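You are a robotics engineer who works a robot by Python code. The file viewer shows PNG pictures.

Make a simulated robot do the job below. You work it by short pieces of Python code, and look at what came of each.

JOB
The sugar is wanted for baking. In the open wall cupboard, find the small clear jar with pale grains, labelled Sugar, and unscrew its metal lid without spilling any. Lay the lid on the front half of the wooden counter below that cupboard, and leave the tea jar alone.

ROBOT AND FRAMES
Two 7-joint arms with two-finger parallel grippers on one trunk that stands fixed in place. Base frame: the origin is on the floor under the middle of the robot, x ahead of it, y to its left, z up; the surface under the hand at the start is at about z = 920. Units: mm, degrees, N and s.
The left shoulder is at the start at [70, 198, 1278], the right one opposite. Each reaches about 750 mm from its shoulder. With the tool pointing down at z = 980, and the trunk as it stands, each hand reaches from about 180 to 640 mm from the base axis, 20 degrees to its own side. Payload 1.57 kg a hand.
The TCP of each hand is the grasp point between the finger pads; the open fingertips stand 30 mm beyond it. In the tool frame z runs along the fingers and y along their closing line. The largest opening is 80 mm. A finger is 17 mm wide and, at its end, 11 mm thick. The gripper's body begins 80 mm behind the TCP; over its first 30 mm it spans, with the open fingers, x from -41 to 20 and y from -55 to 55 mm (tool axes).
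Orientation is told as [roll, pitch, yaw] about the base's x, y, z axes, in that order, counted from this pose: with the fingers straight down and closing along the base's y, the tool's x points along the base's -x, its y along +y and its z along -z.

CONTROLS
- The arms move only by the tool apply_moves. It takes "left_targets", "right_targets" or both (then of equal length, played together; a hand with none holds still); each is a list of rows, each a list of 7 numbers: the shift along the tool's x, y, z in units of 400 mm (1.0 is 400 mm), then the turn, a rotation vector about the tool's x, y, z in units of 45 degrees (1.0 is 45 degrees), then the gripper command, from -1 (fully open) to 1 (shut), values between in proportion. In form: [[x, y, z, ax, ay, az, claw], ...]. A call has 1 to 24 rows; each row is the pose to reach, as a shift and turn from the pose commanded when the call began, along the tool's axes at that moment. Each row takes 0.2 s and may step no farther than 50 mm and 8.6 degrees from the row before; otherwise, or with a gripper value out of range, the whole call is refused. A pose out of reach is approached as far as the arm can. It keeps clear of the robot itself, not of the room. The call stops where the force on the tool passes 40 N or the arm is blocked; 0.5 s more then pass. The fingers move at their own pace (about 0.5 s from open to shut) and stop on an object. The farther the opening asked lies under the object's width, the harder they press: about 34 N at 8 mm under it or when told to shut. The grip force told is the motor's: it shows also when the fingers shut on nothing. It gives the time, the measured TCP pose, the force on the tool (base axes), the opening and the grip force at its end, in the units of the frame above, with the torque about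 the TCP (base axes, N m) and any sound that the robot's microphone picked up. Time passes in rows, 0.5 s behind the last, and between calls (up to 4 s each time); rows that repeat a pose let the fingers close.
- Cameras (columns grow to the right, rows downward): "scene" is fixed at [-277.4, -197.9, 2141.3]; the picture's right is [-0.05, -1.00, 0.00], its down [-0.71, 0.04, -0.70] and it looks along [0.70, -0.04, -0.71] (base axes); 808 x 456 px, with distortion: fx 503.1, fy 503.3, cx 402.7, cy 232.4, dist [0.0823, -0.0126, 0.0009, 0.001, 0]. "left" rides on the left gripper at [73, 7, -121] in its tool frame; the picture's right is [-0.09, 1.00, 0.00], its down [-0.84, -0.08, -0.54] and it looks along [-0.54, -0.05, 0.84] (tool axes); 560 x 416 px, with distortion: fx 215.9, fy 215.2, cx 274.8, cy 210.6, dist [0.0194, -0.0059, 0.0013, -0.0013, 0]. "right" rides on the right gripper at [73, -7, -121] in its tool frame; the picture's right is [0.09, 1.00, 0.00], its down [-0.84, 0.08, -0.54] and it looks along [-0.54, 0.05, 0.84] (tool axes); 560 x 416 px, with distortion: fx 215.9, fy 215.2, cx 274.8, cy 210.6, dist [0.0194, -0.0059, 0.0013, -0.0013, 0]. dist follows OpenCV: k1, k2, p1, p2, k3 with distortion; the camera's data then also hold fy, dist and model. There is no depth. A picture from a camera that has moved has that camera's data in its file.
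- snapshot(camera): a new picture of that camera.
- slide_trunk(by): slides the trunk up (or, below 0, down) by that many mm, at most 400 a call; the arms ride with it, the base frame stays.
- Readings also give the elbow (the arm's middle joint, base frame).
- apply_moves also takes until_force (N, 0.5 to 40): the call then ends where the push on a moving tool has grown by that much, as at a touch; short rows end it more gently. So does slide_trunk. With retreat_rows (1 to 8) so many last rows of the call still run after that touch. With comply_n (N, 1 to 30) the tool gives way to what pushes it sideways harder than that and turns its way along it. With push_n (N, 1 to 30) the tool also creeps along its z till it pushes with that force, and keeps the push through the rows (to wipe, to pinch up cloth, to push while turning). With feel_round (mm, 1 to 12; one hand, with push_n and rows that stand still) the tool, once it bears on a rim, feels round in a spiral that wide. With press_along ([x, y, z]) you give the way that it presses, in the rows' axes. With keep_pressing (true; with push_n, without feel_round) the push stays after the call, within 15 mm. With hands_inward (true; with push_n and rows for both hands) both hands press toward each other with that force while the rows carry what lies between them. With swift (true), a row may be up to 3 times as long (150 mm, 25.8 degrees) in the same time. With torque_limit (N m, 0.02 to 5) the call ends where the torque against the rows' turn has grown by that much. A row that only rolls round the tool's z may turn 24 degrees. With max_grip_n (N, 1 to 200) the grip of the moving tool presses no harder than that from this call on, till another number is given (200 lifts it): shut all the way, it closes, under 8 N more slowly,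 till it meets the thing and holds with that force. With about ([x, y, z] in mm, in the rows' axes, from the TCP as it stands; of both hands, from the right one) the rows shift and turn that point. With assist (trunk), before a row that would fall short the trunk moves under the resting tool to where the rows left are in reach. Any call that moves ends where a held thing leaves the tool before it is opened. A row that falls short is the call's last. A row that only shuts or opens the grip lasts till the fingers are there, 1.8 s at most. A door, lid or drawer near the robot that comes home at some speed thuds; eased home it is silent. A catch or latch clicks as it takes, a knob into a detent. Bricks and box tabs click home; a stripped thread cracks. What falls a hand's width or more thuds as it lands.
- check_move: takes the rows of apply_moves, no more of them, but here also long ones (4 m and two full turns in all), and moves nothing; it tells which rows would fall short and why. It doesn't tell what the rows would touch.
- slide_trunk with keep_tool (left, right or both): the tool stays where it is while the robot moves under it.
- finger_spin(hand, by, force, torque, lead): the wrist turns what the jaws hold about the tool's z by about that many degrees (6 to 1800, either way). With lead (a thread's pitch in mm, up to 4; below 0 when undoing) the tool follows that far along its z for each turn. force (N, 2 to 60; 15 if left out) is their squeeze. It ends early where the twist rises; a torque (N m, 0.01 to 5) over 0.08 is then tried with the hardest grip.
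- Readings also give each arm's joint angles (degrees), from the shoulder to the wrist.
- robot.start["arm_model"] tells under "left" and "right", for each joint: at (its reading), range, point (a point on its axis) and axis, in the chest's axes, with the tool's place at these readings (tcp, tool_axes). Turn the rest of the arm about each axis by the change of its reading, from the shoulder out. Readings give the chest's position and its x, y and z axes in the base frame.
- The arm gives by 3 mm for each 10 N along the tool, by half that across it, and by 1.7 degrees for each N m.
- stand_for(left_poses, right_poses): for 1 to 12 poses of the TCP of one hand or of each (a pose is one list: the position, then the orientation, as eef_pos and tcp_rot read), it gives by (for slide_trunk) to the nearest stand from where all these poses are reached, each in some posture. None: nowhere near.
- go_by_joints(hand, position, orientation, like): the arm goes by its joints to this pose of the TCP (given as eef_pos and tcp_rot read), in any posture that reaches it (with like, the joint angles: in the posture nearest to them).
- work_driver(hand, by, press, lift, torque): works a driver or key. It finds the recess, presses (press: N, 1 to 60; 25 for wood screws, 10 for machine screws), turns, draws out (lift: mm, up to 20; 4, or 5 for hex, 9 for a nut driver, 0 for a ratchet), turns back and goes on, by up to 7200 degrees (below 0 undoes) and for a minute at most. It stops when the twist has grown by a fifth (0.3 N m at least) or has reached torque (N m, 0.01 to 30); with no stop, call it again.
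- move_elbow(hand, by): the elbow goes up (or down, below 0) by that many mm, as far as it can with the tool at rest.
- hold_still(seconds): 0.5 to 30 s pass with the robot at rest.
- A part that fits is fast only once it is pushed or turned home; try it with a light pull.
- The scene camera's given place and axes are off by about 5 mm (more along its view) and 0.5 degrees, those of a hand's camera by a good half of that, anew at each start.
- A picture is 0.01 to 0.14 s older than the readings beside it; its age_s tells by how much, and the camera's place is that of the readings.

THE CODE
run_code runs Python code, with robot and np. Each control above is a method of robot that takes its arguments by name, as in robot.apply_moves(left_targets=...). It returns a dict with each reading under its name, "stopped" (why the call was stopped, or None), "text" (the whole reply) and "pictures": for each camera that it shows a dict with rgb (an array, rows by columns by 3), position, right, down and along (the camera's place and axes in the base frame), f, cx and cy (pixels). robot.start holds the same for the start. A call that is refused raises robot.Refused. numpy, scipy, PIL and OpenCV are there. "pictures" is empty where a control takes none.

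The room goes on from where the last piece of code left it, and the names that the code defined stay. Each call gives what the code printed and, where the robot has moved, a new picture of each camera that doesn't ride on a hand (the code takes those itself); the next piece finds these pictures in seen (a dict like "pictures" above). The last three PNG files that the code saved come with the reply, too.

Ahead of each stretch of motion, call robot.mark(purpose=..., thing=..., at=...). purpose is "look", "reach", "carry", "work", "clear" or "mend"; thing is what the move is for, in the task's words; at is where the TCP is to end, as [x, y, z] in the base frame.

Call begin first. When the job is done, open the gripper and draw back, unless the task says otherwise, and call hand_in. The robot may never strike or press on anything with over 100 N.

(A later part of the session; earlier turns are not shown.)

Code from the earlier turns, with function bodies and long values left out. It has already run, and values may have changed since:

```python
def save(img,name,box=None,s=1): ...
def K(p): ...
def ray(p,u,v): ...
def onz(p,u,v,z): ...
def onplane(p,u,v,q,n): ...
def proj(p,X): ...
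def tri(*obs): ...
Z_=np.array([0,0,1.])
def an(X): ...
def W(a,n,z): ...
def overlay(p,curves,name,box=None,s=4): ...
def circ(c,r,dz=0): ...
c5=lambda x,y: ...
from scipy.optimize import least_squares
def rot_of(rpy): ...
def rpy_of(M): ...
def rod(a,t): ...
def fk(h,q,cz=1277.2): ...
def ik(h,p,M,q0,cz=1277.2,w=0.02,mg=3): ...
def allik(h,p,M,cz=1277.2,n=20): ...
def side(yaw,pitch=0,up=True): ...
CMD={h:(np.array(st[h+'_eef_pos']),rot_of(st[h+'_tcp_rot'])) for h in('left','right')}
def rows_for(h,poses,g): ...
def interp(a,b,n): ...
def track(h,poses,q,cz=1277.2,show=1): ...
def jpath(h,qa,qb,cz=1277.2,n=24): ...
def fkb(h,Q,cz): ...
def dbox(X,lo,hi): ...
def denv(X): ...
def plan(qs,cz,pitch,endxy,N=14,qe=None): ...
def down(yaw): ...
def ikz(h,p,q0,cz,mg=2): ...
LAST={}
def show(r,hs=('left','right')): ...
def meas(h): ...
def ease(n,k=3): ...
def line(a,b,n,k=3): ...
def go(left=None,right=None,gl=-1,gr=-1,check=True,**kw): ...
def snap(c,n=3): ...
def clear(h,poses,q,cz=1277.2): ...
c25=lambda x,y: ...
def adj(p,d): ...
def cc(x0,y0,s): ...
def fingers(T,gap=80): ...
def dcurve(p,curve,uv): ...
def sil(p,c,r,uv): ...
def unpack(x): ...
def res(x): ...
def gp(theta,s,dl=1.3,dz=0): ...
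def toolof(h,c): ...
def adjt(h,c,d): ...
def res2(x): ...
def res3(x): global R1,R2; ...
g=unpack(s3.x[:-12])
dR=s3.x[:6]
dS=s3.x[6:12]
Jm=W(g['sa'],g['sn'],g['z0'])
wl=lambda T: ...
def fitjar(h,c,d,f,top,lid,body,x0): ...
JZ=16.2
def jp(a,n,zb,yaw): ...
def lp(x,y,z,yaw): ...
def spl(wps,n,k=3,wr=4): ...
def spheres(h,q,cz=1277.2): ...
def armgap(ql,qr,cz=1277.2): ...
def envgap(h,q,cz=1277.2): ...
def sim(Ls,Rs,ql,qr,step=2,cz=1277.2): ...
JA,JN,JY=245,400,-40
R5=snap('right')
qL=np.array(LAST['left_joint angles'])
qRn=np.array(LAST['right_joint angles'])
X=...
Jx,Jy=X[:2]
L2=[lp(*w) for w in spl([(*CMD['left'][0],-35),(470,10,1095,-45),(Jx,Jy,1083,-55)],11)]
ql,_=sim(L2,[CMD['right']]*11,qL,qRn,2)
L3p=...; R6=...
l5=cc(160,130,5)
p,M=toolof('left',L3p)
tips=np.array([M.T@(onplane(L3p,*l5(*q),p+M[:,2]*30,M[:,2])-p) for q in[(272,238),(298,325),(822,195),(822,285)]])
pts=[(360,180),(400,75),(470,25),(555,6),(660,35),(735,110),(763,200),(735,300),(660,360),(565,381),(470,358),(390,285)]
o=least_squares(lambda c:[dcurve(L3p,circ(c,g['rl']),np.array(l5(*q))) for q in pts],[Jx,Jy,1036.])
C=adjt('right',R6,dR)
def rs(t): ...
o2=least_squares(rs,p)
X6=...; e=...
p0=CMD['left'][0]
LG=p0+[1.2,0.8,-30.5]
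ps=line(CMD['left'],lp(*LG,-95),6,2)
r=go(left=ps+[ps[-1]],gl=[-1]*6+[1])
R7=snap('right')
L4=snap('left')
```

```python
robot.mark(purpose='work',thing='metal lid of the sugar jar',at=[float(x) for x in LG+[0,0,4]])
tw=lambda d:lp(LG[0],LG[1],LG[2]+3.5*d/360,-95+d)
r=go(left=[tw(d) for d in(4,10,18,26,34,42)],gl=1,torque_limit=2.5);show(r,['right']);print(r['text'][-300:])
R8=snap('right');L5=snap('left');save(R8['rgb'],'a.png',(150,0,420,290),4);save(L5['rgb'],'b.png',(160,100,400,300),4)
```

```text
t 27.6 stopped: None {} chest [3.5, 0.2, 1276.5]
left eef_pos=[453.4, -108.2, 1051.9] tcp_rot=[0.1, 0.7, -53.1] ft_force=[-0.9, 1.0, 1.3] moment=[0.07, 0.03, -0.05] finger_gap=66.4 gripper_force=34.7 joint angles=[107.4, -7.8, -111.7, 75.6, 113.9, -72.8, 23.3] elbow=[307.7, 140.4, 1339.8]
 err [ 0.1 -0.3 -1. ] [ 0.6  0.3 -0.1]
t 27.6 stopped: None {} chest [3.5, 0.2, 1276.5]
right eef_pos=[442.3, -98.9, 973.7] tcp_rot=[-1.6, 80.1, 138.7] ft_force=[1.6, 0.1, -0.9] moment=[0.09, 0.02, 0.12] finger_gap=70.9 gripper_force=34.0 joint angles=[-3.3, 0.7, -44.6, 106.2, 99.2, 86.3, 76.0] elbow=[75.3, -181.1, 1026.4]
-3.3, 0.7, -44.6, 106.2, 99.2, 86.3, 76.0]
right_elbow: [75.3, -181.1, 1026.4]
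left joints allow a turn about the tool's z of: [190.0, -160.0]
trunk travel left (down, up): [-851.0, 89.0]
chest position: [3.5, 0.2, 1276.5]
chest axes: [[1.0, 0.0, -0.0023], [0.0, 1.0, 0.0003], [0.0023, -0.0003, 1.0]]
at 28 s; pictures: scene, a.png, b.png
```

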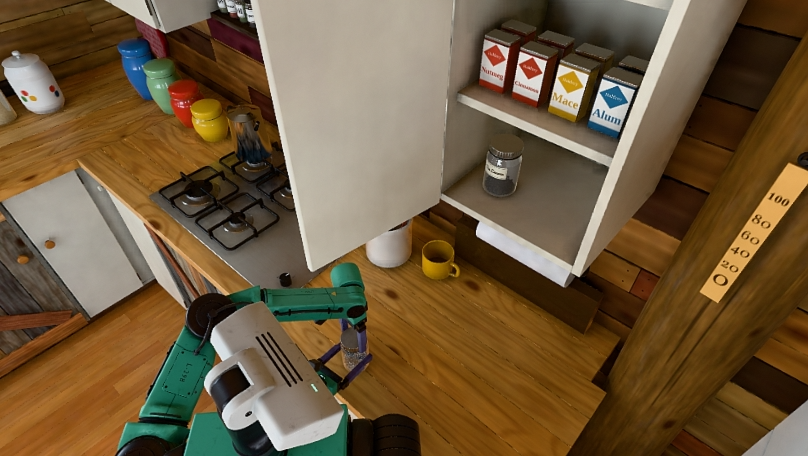

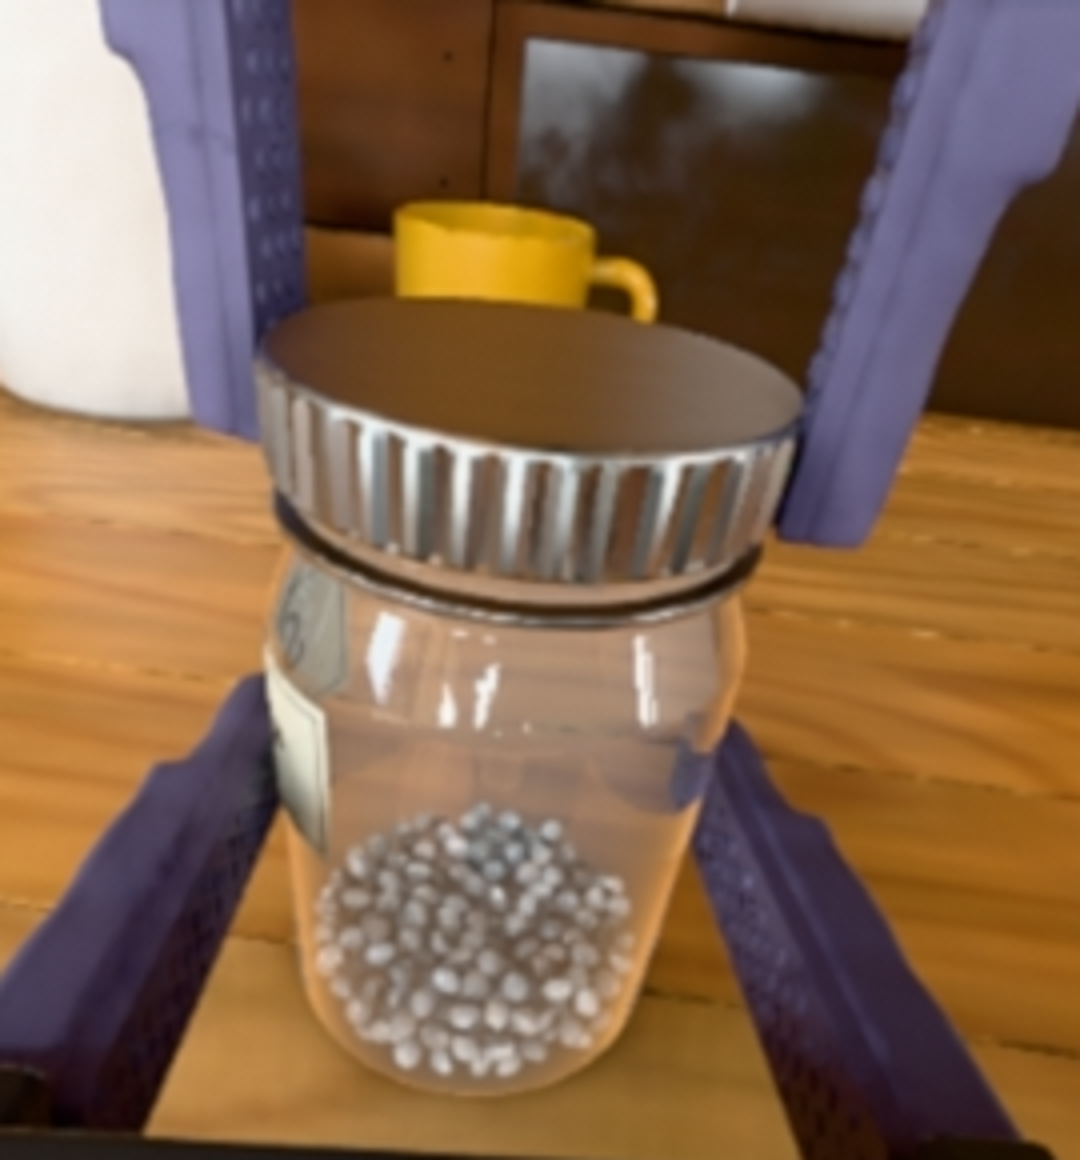

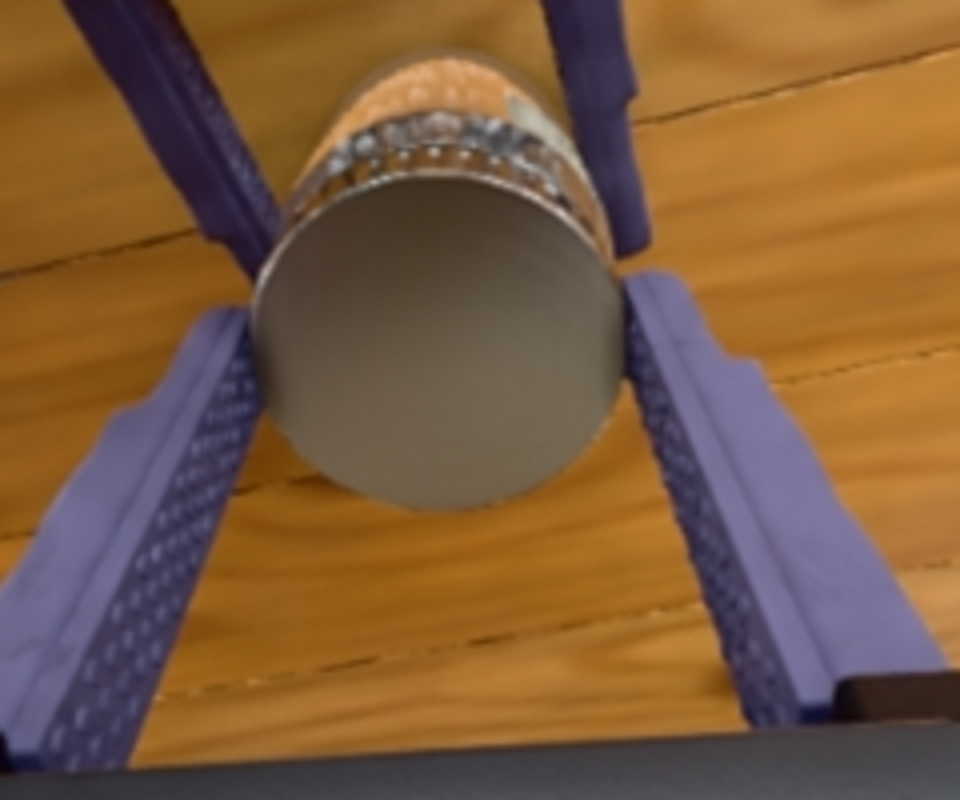

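```python
r=robot.finger_spin(hand='left',by=-720,force=20,torque=1.0,lead=-3.5);show(r);print(r['text'])
R9=snap('right');L6=snap('left');save(R9['rgb'],'a.png',(150,0,420,290),4);save(L6['rgb'],'b.png',(160,100,400,300),4)
```

```text
t 39.4 stopped: it has come off its thread and is still held {} chest [3.6, 0.1, 1276.5]
left eef_pos=[453.3, -107.3, 1059.9] tcp_rot=[-0.1, -0.2, 86.9] ft_force=[-0.1, 0.3, -0.1] moment=[-0.02, 0.02, -0.01] finger_gap=66.9 gripper_force=19.0 joint angles=[97.9, -3.3, -99.5, 77.8, 99.7, -82.1, 166.7] elbow=[316.3, 157.7, 1305.9]
right eef_pos=[441.9, -98.9, 973.6] tcp_rot=[-1.3, 80.1, 138.9] ft_force=[-0.1, -0.5, -1.7] moment=[-0.01, 0.01, 0.0] finger_gap=70.9 gripper_force=34.5 joint angles=[-3.3, 0.6, -44.7, 106.1, 99.0, 86.4, 76.1] elbow=[76.8, -184.8, 1027.8]
clock: 39.4
left_eef_pos: [453.3, -107.3, 1059.9]
left_tcp_rot: [-0.1, -0.2, 86.9]
left_ft_force: [-0.1, 0.3, -0.1]
left_moment: [-0.02, 0.02, -0.01]
left_finger_gap: 66.9
left_gripper_force: 19.0
left_joint angles: [97.9, -3.3, -99.5, 77.8, 99.7, -82.1, 166.7]
left_elbow: [316.3, 157.7, 1305.9]
right_eef_pos: [441.9, -98.9, 973.6]
right_tcp_rot: [-1.3, 80.1, 138.9]
right_ft_force: [-0.1, -0.5, -1.7]
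right_moment: [-0.01, 0.01, 0.0]
right_finger_gap: 70.9
right_gripper_force: 34.5
right_joint angles: [-3.3, 0.6, -44.7, 106.1, 99.0, 86.4, 76.1]
right_elbow: [76.8, -184.8, 1027.8]
trunk travel left (down, up): [-851.0, 89.0]
chest position: [3.6, 0.1, 1276.5]
chest axes: [[1.0, 0.0, -0.0024], [0.0, 1.0, 0.0004], [0.0024, -0.0004, 1.0]]
fingers rolled: -320.0
strokes: 3
stopped: it has come off its thread and is still held
at 39 s; pictures: scene, a.png, b.png
```

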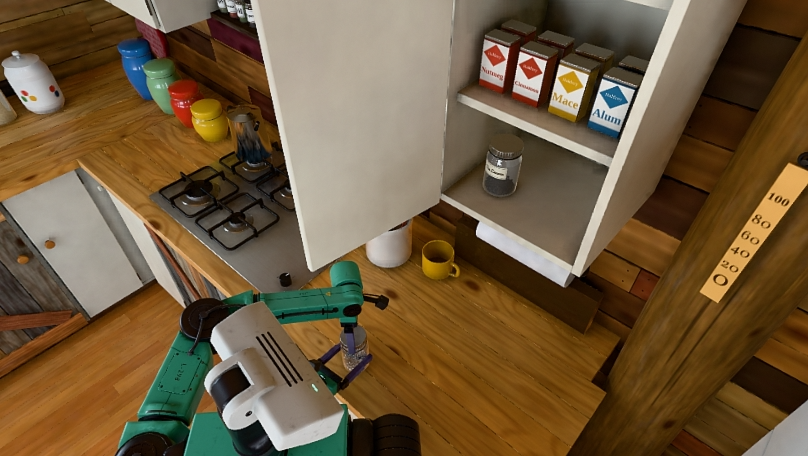

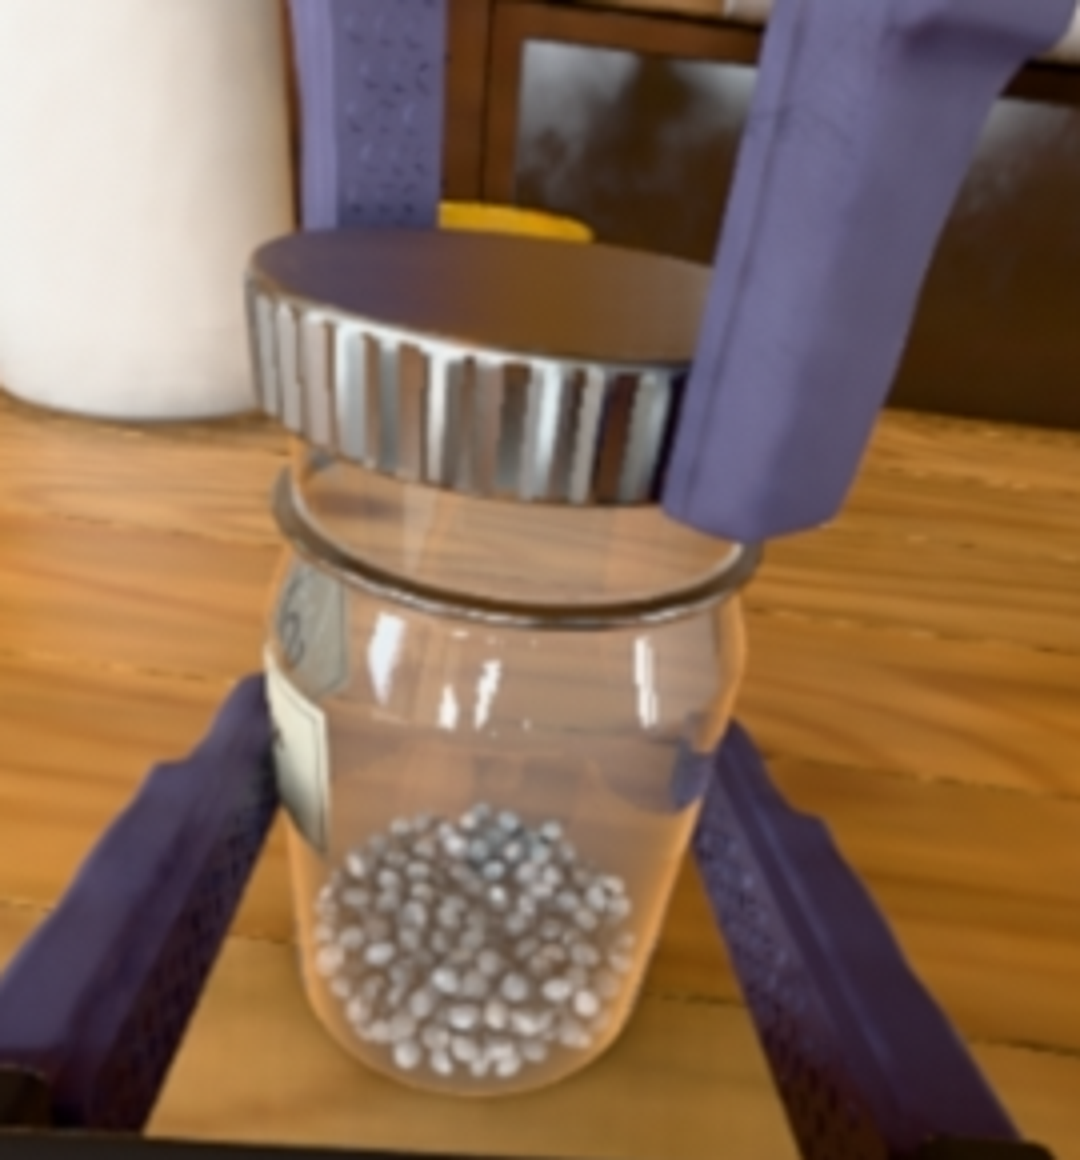

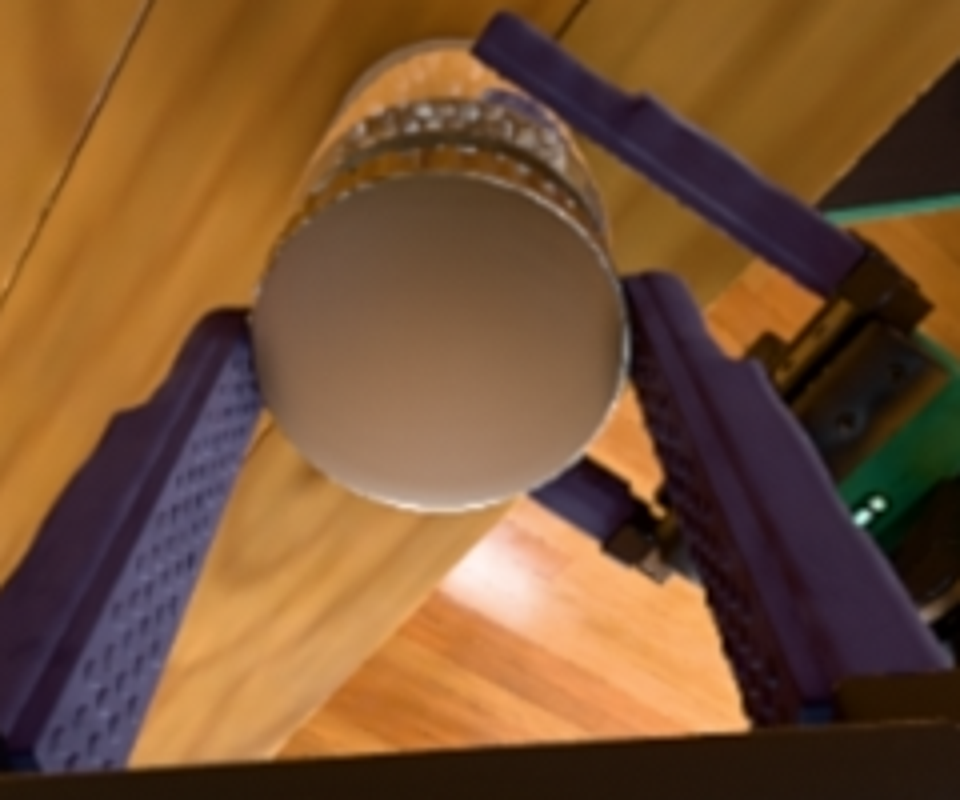

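```python
CMD['left']=(meas('left')[0]*[0,0,1]+np.array([LG[0],LG[1],0.8]),down(86.9))
qL=np.array(LAST['left_joint angles']);qRn=np.array(LAST['right_joint angles'])
def lidpath(a,n):
    p0=CMD['left'][0];e=W(a,n,0)
    up=[lp(p0[0],p0[1],p0[2]+d,86.9) for d in(4,11,19)]
    m=p0+(e-p0)*.72
    return up+[lp(*w) for w in spl([(p0[0],p0[1],p0[2]+19,86.9),(m[0],m[1],1078,62),(e[0],e[1],1025,50),(e[0],e[1],957,50)],12,2,1)]
for a,n in[(85,380),(100,380),(100,395),(110,390),(115,405)]:
    ps=lidpath(a,n);ps.append((ps[-1][0]-Z_*10,ps[-1][1]))
    print(a,n,robot.check_move(left_targets=rows_for('left',ps,1))['text']);sim(ps,[CMD['right']]*len(ps),qL,qRn,7)
```

```text
85 380 every row is in reach
0 L [ 98  -4 -99  77 100 -83 166] 0.0 R [ -3   0 -45 106  99  86  76] 0.0 arms 50 door 66 272 ctr 30
7 L [100 -13 -95  82 100 -84 158] 0.0 R [ -3   0 -45 106  99  86  76] 0.0 arms 77 door 51 272 ctr 30
14 L [  79  -22 -104   75   83  -78  149] 0.0 R [ -3   0 -45 106  99  86  76] 0.0 arms 53 door 142 272 ctr 30
15 L [  76  -22 -103   74   80  -79  148] 0.1 R [ -3   0 -45 106  99  86  76] 0.0 arms 41 door 155 272 ctr 30
100 380 every row is in reach
0 L [ 98  -4 -99  77 100 -83 166] 0.0 R [ -3   0 -45 106  99  86  76] 0.0 arms 50 door 66 272 ctr 30
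7 L [100 -12 -96  82 100 -84 157] 0.0 R [ -3   0 -45 106  99  86  76] 0.0 arms 73 door 51 272 ctr 30
14 L [  87  -21 -109   77   91  -72  148] 0.0 R [ -3   0 -45 106  99  86  76] 0.0 arms 64 door 122 272 ctr 30
15 L [  86  -22 -110   75   91  -71  148] 0.0 R [ -3   0 -45 106  99  86  76] 0.0 arms 58 door 129 272 ctr 30
100 395 left hand would fall short: row 15, 16 (row 15: the arm would meet the robot's body; short by 12.0 mm and 0.0 degrees; the last pose is in reach with the trunk moved by -50.0 mm; with assist the robot looks for a place from which the rows are in reach)
0 L [ 98  -4 -99  77 100 -83 166] 0.0 R [ -3   0 -45 106  99  86  76] 0.0 arms 50 door 66 272 ctr 30
7 L [ 99 -14 -96  78 100 -84 155] 0.0 R [ -3   0 -45 106  99  86  76] 0.0 arms 77 door 51 272 ctr 30
14 L [ 71 -22 -97  69  74 -84 143] 0.5 R [ -3   0 -45 106  99  86  76] 0.0 arms 33 door 163 272 ctr 30
15 L [ 68 -22 -96  68  70 -85 142] 1.2 R [ -3   0 -45 106  99  86  76] 0.0 arms 21 door 175 272 ctr 30
110 390 every row is in reach
0 L [ 98  -4 -99  77 100 -83 166] 0.0 R [ -3   0 -45 106  99  86  76] 0.0 arms 50 door 66 272 ctr 30
7 L [ 99 -13 -96  80 100 -84 154] 0.0 R [ -3   0 -45 106  99  86  76] 0.0 arms 73 door 51 272 ctr 30
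14 L [  86  -22 -109   73   92  -72  145] 0.0 R [ -3   0 -45 106  99  86  76] 0.0 arms 61 door 123 272 ctr 30
15 L [  83  -22 -109   72   89  -73  145] 0.0 R [ -3   0 -45 106  99  86  76] 0.0 arms 55 door 134 272 ctr 30
115 405 left hand would fall short: row 16 (row 16: the arm would meet the robot's body; short by 10.0 mm and 0.0 degrees; the last pose is in reach with the trunk moved by -50.0 mm; with assist the robot looks for a place from which the rows are in reach)
0 L [ 98  -4 -99  77 100 -83 166] 0.0 R [ -3   0 -45 106  99  86  76] 0.0 arms 50 door 66 272 ctr 30
7 L [ 99 -15 -96  75 100 -85 152] 0.0 R [ -3   0 -45 106  99  86  76] 0.0 arms 75 door 52 272 ctr 30
14 L [ 71 -22 -95  66  73 -84 139] 1.3 R [ -3   0 -45 106  99  86  76] 0.0 arms 33 door 163 272 ctr 30
15 L [ 69 -22 -95  65  71 -84 139] 2.2 R [ -3   0 -45 106  99  86  76] 0.0 arms 24 door 172 272 ctr 30
at 39 s; pictures: scene
```

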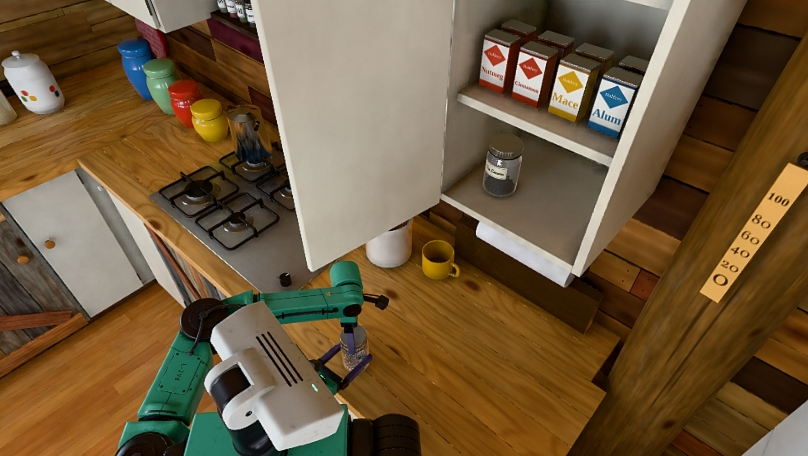

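```python
LA,LN=100,382;e=W(LA,LN,0)
robot.mark(purpose='carry',thing='metal lid of the sugar jar',at=[float(e[0]),float(e[1]),950.])
ps=lidpath(LA,LN);r=go(left=ps,gl=1,max_grip_n=20)
if r and not r['stopped'] and np.linalg.norm(meas('left')[0]-ps[-1][0])<6:
    r=go(left=[lp(e[0],e[1],z,50) for z in(954,952,950.5,949,947.5,946,945)],gl=1,until_force=3,check=False);print(r['text'][-250:])
show(r,['right'])
L7=snap('left');R10=snap('right');save(L7['rgb'],'a.png',None,2);save(R10['rgb'],'b.png',None,2)
```

```text
t 42.8 stopped: None {} chest [3.0, -0.3, 1276.7]
left eef_pos=[339.5, -197.9, 956.8] tcp_rot=[-0.1, 0.1, 50.3] ft_force=[-1.3, -0.5, -0.3] moment=[-0.02, -0.01, 0.0] finger_gap=66.9 gripper_force=19.5 joint angles=[85.5, -20.7, -108.1, 76.9, 89.5, -72.8, 148.7] elbow=[292.5, 83.4, 1252.6]
 err [-1.3  1.5 -0.2] [-0.1 -0.   0.3]
t 44.6 stopped: stopped in row 6 (left hand): the force on the tool changed by as much as was asked; the commanded pose now lies on the row's line, as far along as the tool got {} chest [3.1, -1.4, 1274.4]
left eef_pos=[341.3, -197.6, 950.7] tcp_rot=[-0.1, 0.1, 50.3] ft_force=[-0.7, 0.3, 0.2] moment=[0.01, 0.01, -0.01] finger_gap=66.9 gripper_force=20.0 joint angles=[83.4, -20.4, -107.4, 76.4, 87.2, -73.9, 148.4] elbow=[293.1, 86.1, 1242.3]
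 err [0.5 1.8 5.7] [-0.1 -0.   0.3]
-1.4, 1274.4]
chest axes: [[1.0, 0.0, -0.002], [0.0, 1.0, 0.0006], [0.002, -0.0006, 1.0]]
stopped in row 6 (left hand): the force on the tool changed by as much as was asked; the commanded pose now lies on the row's line, as far along as the tool got
t 44.6 stopped: stopped in row 6 (left hand): the force on the tool changed by as much as was asked; the commanded pose now lies on the row's line, as far along as the tool got {} chest [3.1, -1.4, 1274.4]
right eef_pos=[441.7, -99.1, 973.6] tcp_rot=[-1.2, 80.1, 139.0] ft_force=[-0.3, -0.4, -1.5] moment=[0.02, 0.02, -0.01] finger_gap=70.9 gripper_force=34.0 joint angles=[-3.2, 0.5, -44.7, 106.4, 99.1, 86.4, 75.7] elbow=[74.4, -177.9, 1023.9]
at 45 s; pictures: scene, a.png, b.png
```

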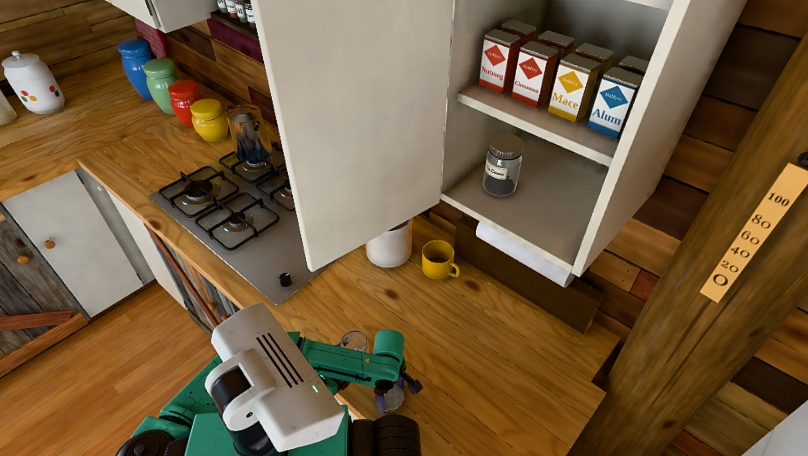

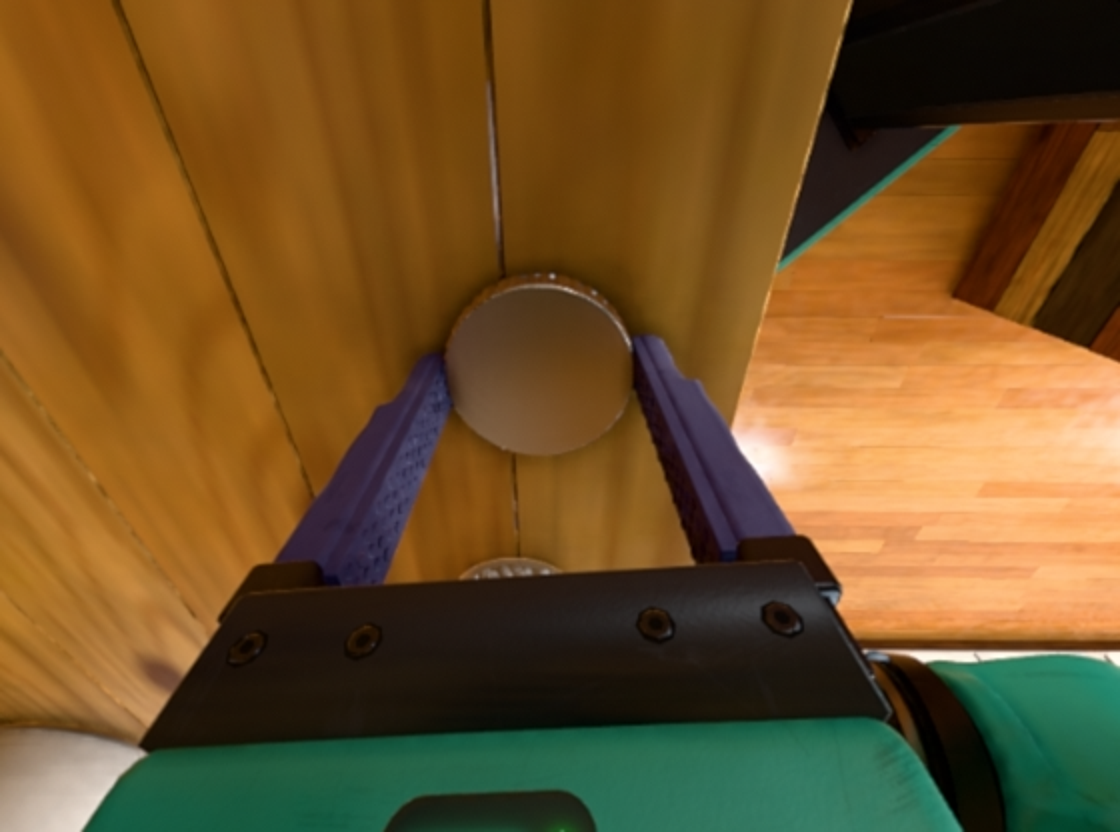

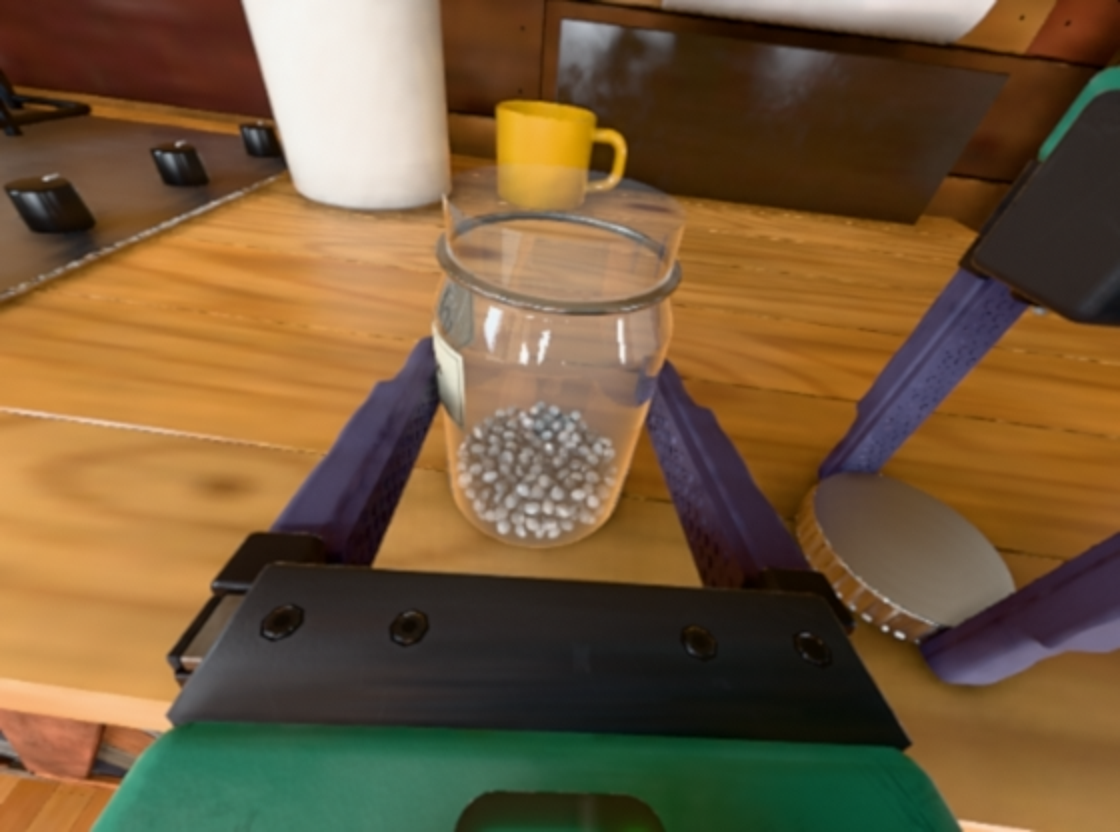

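```python
p0=CMD['left'][0];qL=np.array(LAST['left_joint angles']);qRn=np.array(LAST['right_joint angles'])
ps=[CMD['left'],CMD['left'],lp(p0[0],p0[1],p0[2]+6,50.3)]+[lp(*w) for w in spl([(p0[0],p0[1],p0[2]+6,50.3),(p0[0]+2,p0[1],1035,50),(395,-165,1086,45),(462,-100,1088,38),(480,20,1095,25),(450,200,1130,5)],17,2,1)]
sim(ps,[CMD['right']]*len(ps),qL,qRn,2)
robot.mark(purpose='clear',thing='metal lid of the sugar jar',at=[450.,200.,1130.])
r=go(left=ps,gl=-1);show(r,['right'])
R11=snap('right');save(R11['rgb'],'b.png',None,2)
```

```text
0 L [  83  -21 -108   76   87  -74  148] 0.0 R [ -3   0 -45 106  99  86  76] 0.0 arms 59 door 135 272 ctr 30
2 L [  84  -21 -107   76   88  -74  148] 0.0 R [ -3   0 -45 106  99  86  76] 0.0 arms 63 door 131 272 ctr 30
4 L [  90  -19 -100   80   91  -80  149] 0.0 R [ -3   0 -45 106  99  86  76] 0.0 arms 68 door 97 272 ctr 30
6 L [ 95 -15 -93  80  96 -86 142] 0.0 R [ -3   0 -45 106  99  86  76] 0.0 arms 72 door 64 272 ctr 30
8 L [ 96  -9 -92  76  96 -89 128] 0.0 R [ -3   0 -45 106  99  86  76] 0.0 arms 63 door 47 272 ctr 30
10 L [ 96   0 -92  78  96 -89 115] 0.0 R [ -3   0 -45 106  99  86  76] 0.0 arms 58 door 45 272 ctr 30
12 L [ 96  14 -92  88  96 -89 104] 0.0 R [ -3   0 -45 106  99  86  76] 0.0 arms 72 door 54 272 ctr 30
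14 L [ 97  28 -92  98  96 -90  93] 0.0 R [ -3   0 -45 106  99  86  76] 0.0 arms 99 door 75 272 ctr 30
16 L [ 98  41 -91 106  97 -92  80] 0.0 R [ -3   0 -45 106  99  86  76] 0.0 arms 121 door 110 272 ctr 30
18 L [100  54 -90 113  99 -95  66] 0.0 R [ -3   0 -45 106  99  86  76] 0.0 arms 163 door 155 272 ctr 30
19 L [100  57 -90 115  99 -96  63] 0.0 R [ -3   0 -45 106  99  86  76] 0.0 arms 170 door 167 272 ctr 30
t 50.0 stopped: None {} chest [2.8, 2.4, 1274.1]
left eef_pos=[451.3, 196.8, 1130.7] tcp_rot=[0.0, -0.3, 4.8] ft_force=[0.3, -0.1, 0.0] moment=[-0.02, -0.01, -0.02] finger_gap=79.7 gripper_force=0.1 joint angles=[100.8, 57.0, -89.1, 115.1, 99.1, -96.4, 63.4] elbow=[224.4, 392.6, 1304.5]
 err [ 1.3 -3.2  0.7] [ 0.  -0.3 -0.2]
t 50.0 stopped: None {} chest [2.8, 2.4, 1274.1]
right eef_pos=[442.3, -97.4, 973.6] tcp_rot=[-1.1, 80.0, 139.2] ft_force=[0.3, 0.8, -2.1] moment=[0.01, 0.03, 0.05] finger_gap=70.9 gripper_force=34.2 joint angles=[-3.3, 0.5, -44.7, 106.6, 99.1, 86.4, 75.5] elbow=[75.4, -181.5, 1023.3]
at 50 s; pictures: scene, b.png
```

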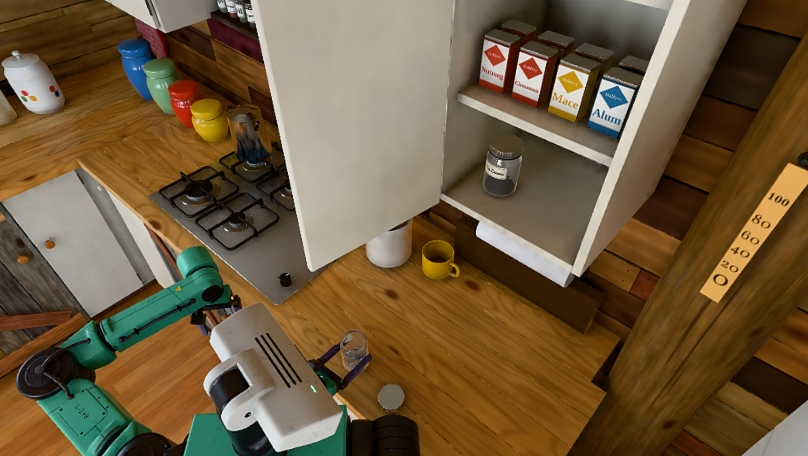

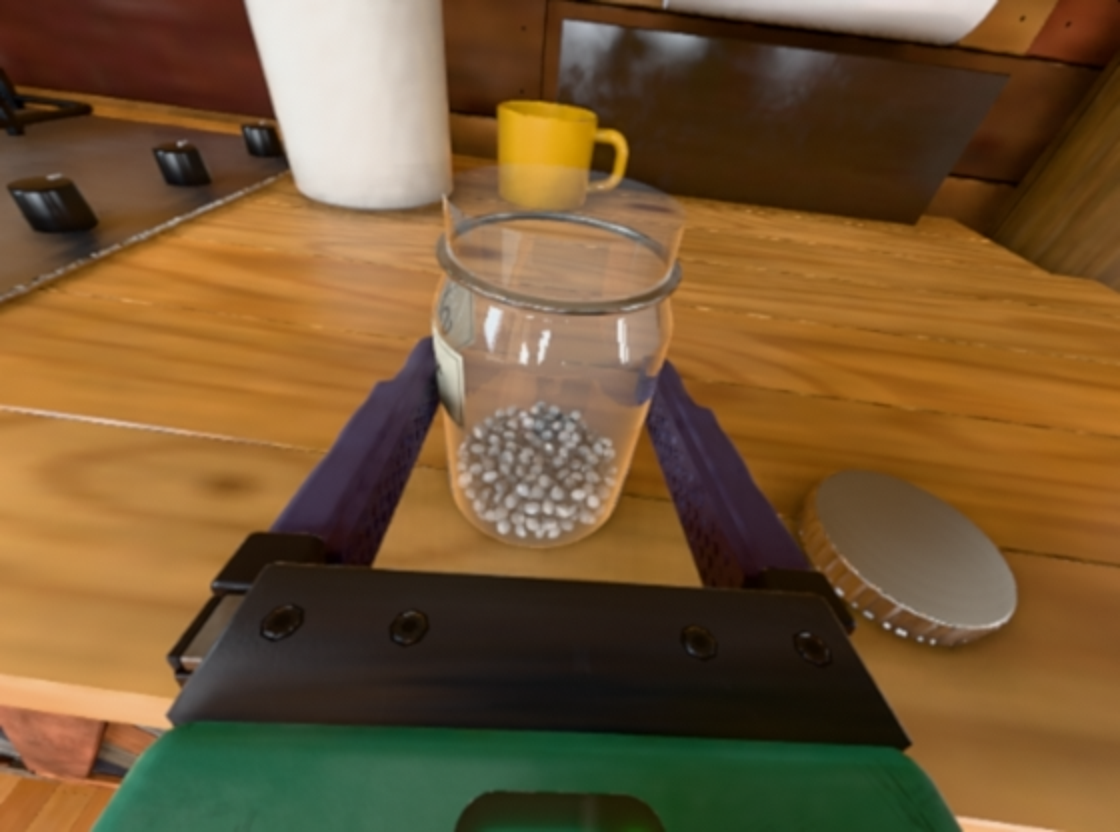

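```python
pc,Mc=CMD['right'];CMD['right']=(meas('right')[0]*.5+pc*.5,side(JY,10));pc,Mc=CMD['right']
j0=np.r_[an(pc+Mc[:,2]*JZ-Z_*50),JY];print(j0)
BA,BN,BY=-87,700,-75
wp=[j0,j0+[-2,2,20,0],(218,420,990,-45),(112,498,1095,-63),(22,558,1230,-72),(-20,562,1330,-72),(-50,562,1432,-69),(-72,605,1450,-71),(BA+2,BN-12,1445,BY),(BA,BN,1436,BY)]
w=spl(wp,24,3);print(w[14:]);Rs=[jp(*x) for x in w]
sim([CMD['left']]*24,Rs,np.array(LAST['left_joint angles']),np.array(LAST['right_joint angles']),3)
robot.mark(purpose='carry',thing='sugar jar',at=[float(x) for x in jp(BA,BN,1428,BY)[0]])
r=go(right=Rs,gr=1)
if r and not r['stopped'] and np.linalg.norm(meas('right')[0]-Rs[-1][0])<6:
    r=go(right=[jp(BA,BN,z,BY) for z in np.arange(1433,1420,-1.5)],gr=1,until_force=4,check=False)
R12=snap('right');save(R12['rgb'],'a.png',None,2.5)
```

```text
[244.9 397.9 920.6 -40. ]
[[  -7.9  561.5 1297.   -72. ]
 [ -20.6  562.  1331.9  -72. ]
 [ -31.   562.  1371.   -71.1]
 [ -40.5  562.  1409.5  -69.6]
 [ -52.1  562.9 1434.7  -69. ]
 [ -69.   595.4 1449.1  -70.5]
 [ -77.2  630.9 1449.6  -72.5]
 [ -82.2  668.  1447.4  -74.5]
 [ -85.4  690.4 1444.2  -75. ]
 [ -87.   700.  1436.   -75. ]]
0 L [100  57 -89 115  99 -96  63] 0.0 R [ -3   0 -44 108  99  87  73] 0.0 arms 168 door 167 272 ctr 43
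3 L [100  57 -89 115  99 -96  63] 0.0 R [ -3   1 -39 123  99  92  59] 0.0 arms 161 door 167 205 ctr 104
6 L [100  57 -89 115  99 -96  63] 0.0 R [  0   1 -29 133  99  96  48] 0.0 arms 186 door 167 150 ctr 95
9 L [100  57 -89 115  99 -96  63] 0.0 R [  8   0 -16 141 102  97  32] 0.0 arms 215 door 167 88 ctr 82
12 L [100  57 -89 115  99 -96  63] 0.0 R [ 25   4  -4 143 110 102  14] 0.2 arms 250 door 167 48 ctr 90
15 L [100  57 -89 115  99 -96  63] 0.0 R [ 48  17   1 140 120 114  -3] 0.0 arms 292 door 167 57 ctr 165
18 L [100  57 -89 115  99 -96  63] 0.0 R [ 72  17   4 129 122 114 -19] 0.0 arms 292 door 167 99 ctr 259
21 L [100  57 -89 115  99 -96  63] 0.0 R [ 76  21  13 107 128  96  -7] 0.0 arms 292 door 167 89 ctr 273
23 L [100  57 -89 115  99 -96  63] 0.0 R [ 75  22  15 101 129  91  -3] 0.0 arms 292 door 167 86 ctr 270
t 55.2 stopped: None {} chest [2.5, -0.1, 1277.2]
right eef_pos=[428.0, -544.3, 1485.9] tcp_rot=[-2.2, 80.0, 103.2] ft_force=[-0.1, 0.7, -3.2] moment=[0.0, 0.01, -0.01] finger_gap=70.9 gripper_force=34.1 joint angles=[78.5, 5.2, 26.7, 104.5, 116.9, 78.1, -12.2] elbow=[318.3, -234.1, 1253.4]
 err [-1.3 -3.2 -2.9] [ 0.1 -0.4  0.4]
t 57.0 stopped: stopped in row 6 (right hand): the force on the tool changed by as much as was asked; the commanded pose now lies on the row's line, as far along as the tool got {} chest [3.6, -0.7, 1277.5]
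right eef_pos=[429.5, -542.9, 1481.6] tcp_rot=[-1.4, 80.0, 103.9] ft_force=[-0.6, 0.1, -1.2] moment=[0.0, 0.03, 0.0] finger_gap=71.0 gripper_force=33.8 joint angles=[77.5, 4.8, 27.0, 105.1, 116.9, 77.8, -12.0] elbow=[320.0, -230.7, 1249.2]
 err [ 0.2 -1.8  7.8] [ 0.1 -0.2  0.3]
at 57 s; pictures: scene, a.png
```

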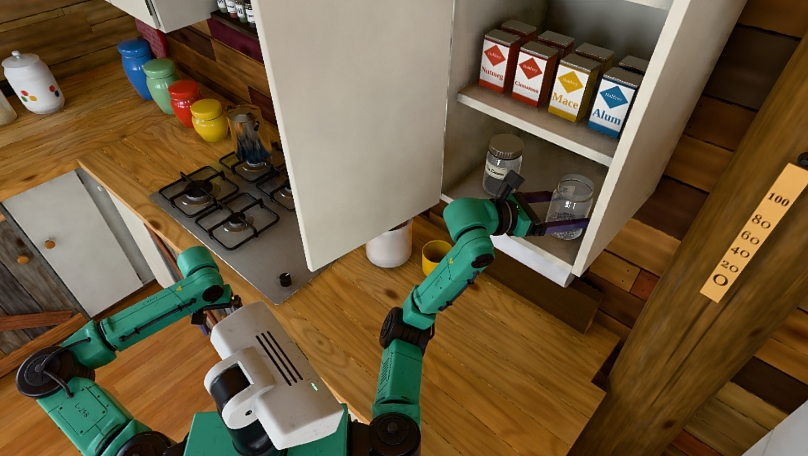

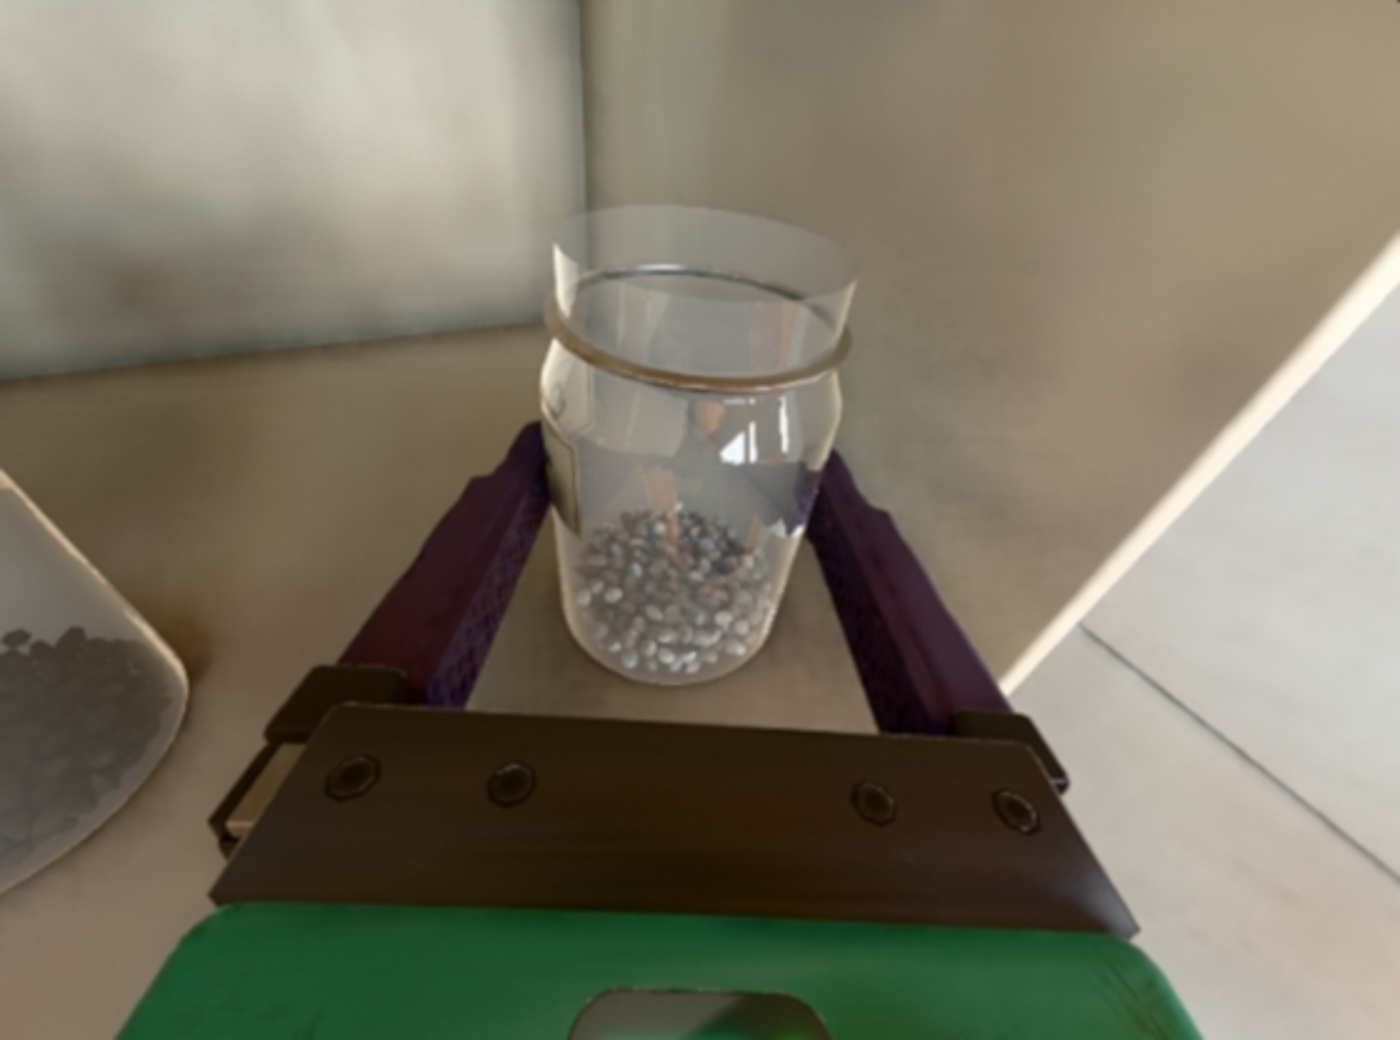

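```python
pc,Mc=CMD['right'];CMD['right']=(pc,side(BY,10));Mc=CMD['right'][1]
j0=np.r_[an(pc+Mc[:,2]*JZ-Z_*50),BY];b=-an(side(BY)[:,2])
wp=[j0,j0+np.r_[b*25,0]+[0,0,2,0],j0+np.r_[b*52,0]+[0,0,6,0],(-62,565,1445,-62)]
Rs=[CMD['right']]*2+[jp(*x) for x in spl(wp,9,3)]
sim([CMD['left']]*len(Rs),Rs,np.array(LAST['left_joint angles']),np.array(LAST['right_joint angles']),3)
robot.mark(purpose='clear',thing='sugar jar',at=[float(x) for x in Rs[-1][0]])
r=go(right=Rs,gr=-1)
R13=snap('right');S9=snap('scene');overlay(R13,[circ(Jm,g['rb'],3),circ(W(g['ta'],g['tn'],g['z0']),g['rb'],3)],'a.png',None,2.5)
print('lid (along, depth)',an(onz(adj(S9,dS),391,396,934)))
save(S9['rgb'],'b.png',(280,110,660,456),3)
```

```text
0 L [100  57 -89 115  99 -96  63] 0.0 R [ 78   5  27 104 116  78 -11] 0.0 arms 292 door 167 87 ctr 276
3 L [100  57 -89 115  99 -96  63] 0.0 R [ 77   3  24 108 114  80 -12] 0.0 arms 292 door 167 79 ctr 272
6 L [100  57 -89 115  99 -96  63] 0.0 R [ 76  -2  18 118 110  87 -18] 0.0 arms 290 door 167 76 ctr 268
9 L [100  57 -89 115  99 -96  63] 0.0 R [ 78  -6  17 130 114  95 -33] 0.0 arms 271 door 167 79 ctr 278
10 L [100  57 -89 115  99 -96  63] 0.0 R [ 79  -7  17 132 115  97 -35] 0.0 arms 268 door 167 79 ctr 281
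t 59.9 stopped: None {} chest [2.9, 1.9, 1278.6]
right eef_pos=[347.4, -427.9, 1497.6] tcp_rot=[-1.8, 80.2, 116.8] ft_force=[-0.2, -0.6, -0.2] moment=[0.04, -0.03, -0.01] finger_gap=79.8 gripper_force=0.1 joint angles=[78.6, -7.1, 17.3, 133.0, 115.0, 96.5, -35.4] elbow=[322.5, -173.9, 1255.6]
 err [-0.8  1.4 -0.2] [-0.  -0.4  0.6]
lid (along, depth) [ 98.  383.5 934. ]
at 60 s; pictures: scene, a.png, b.png
```

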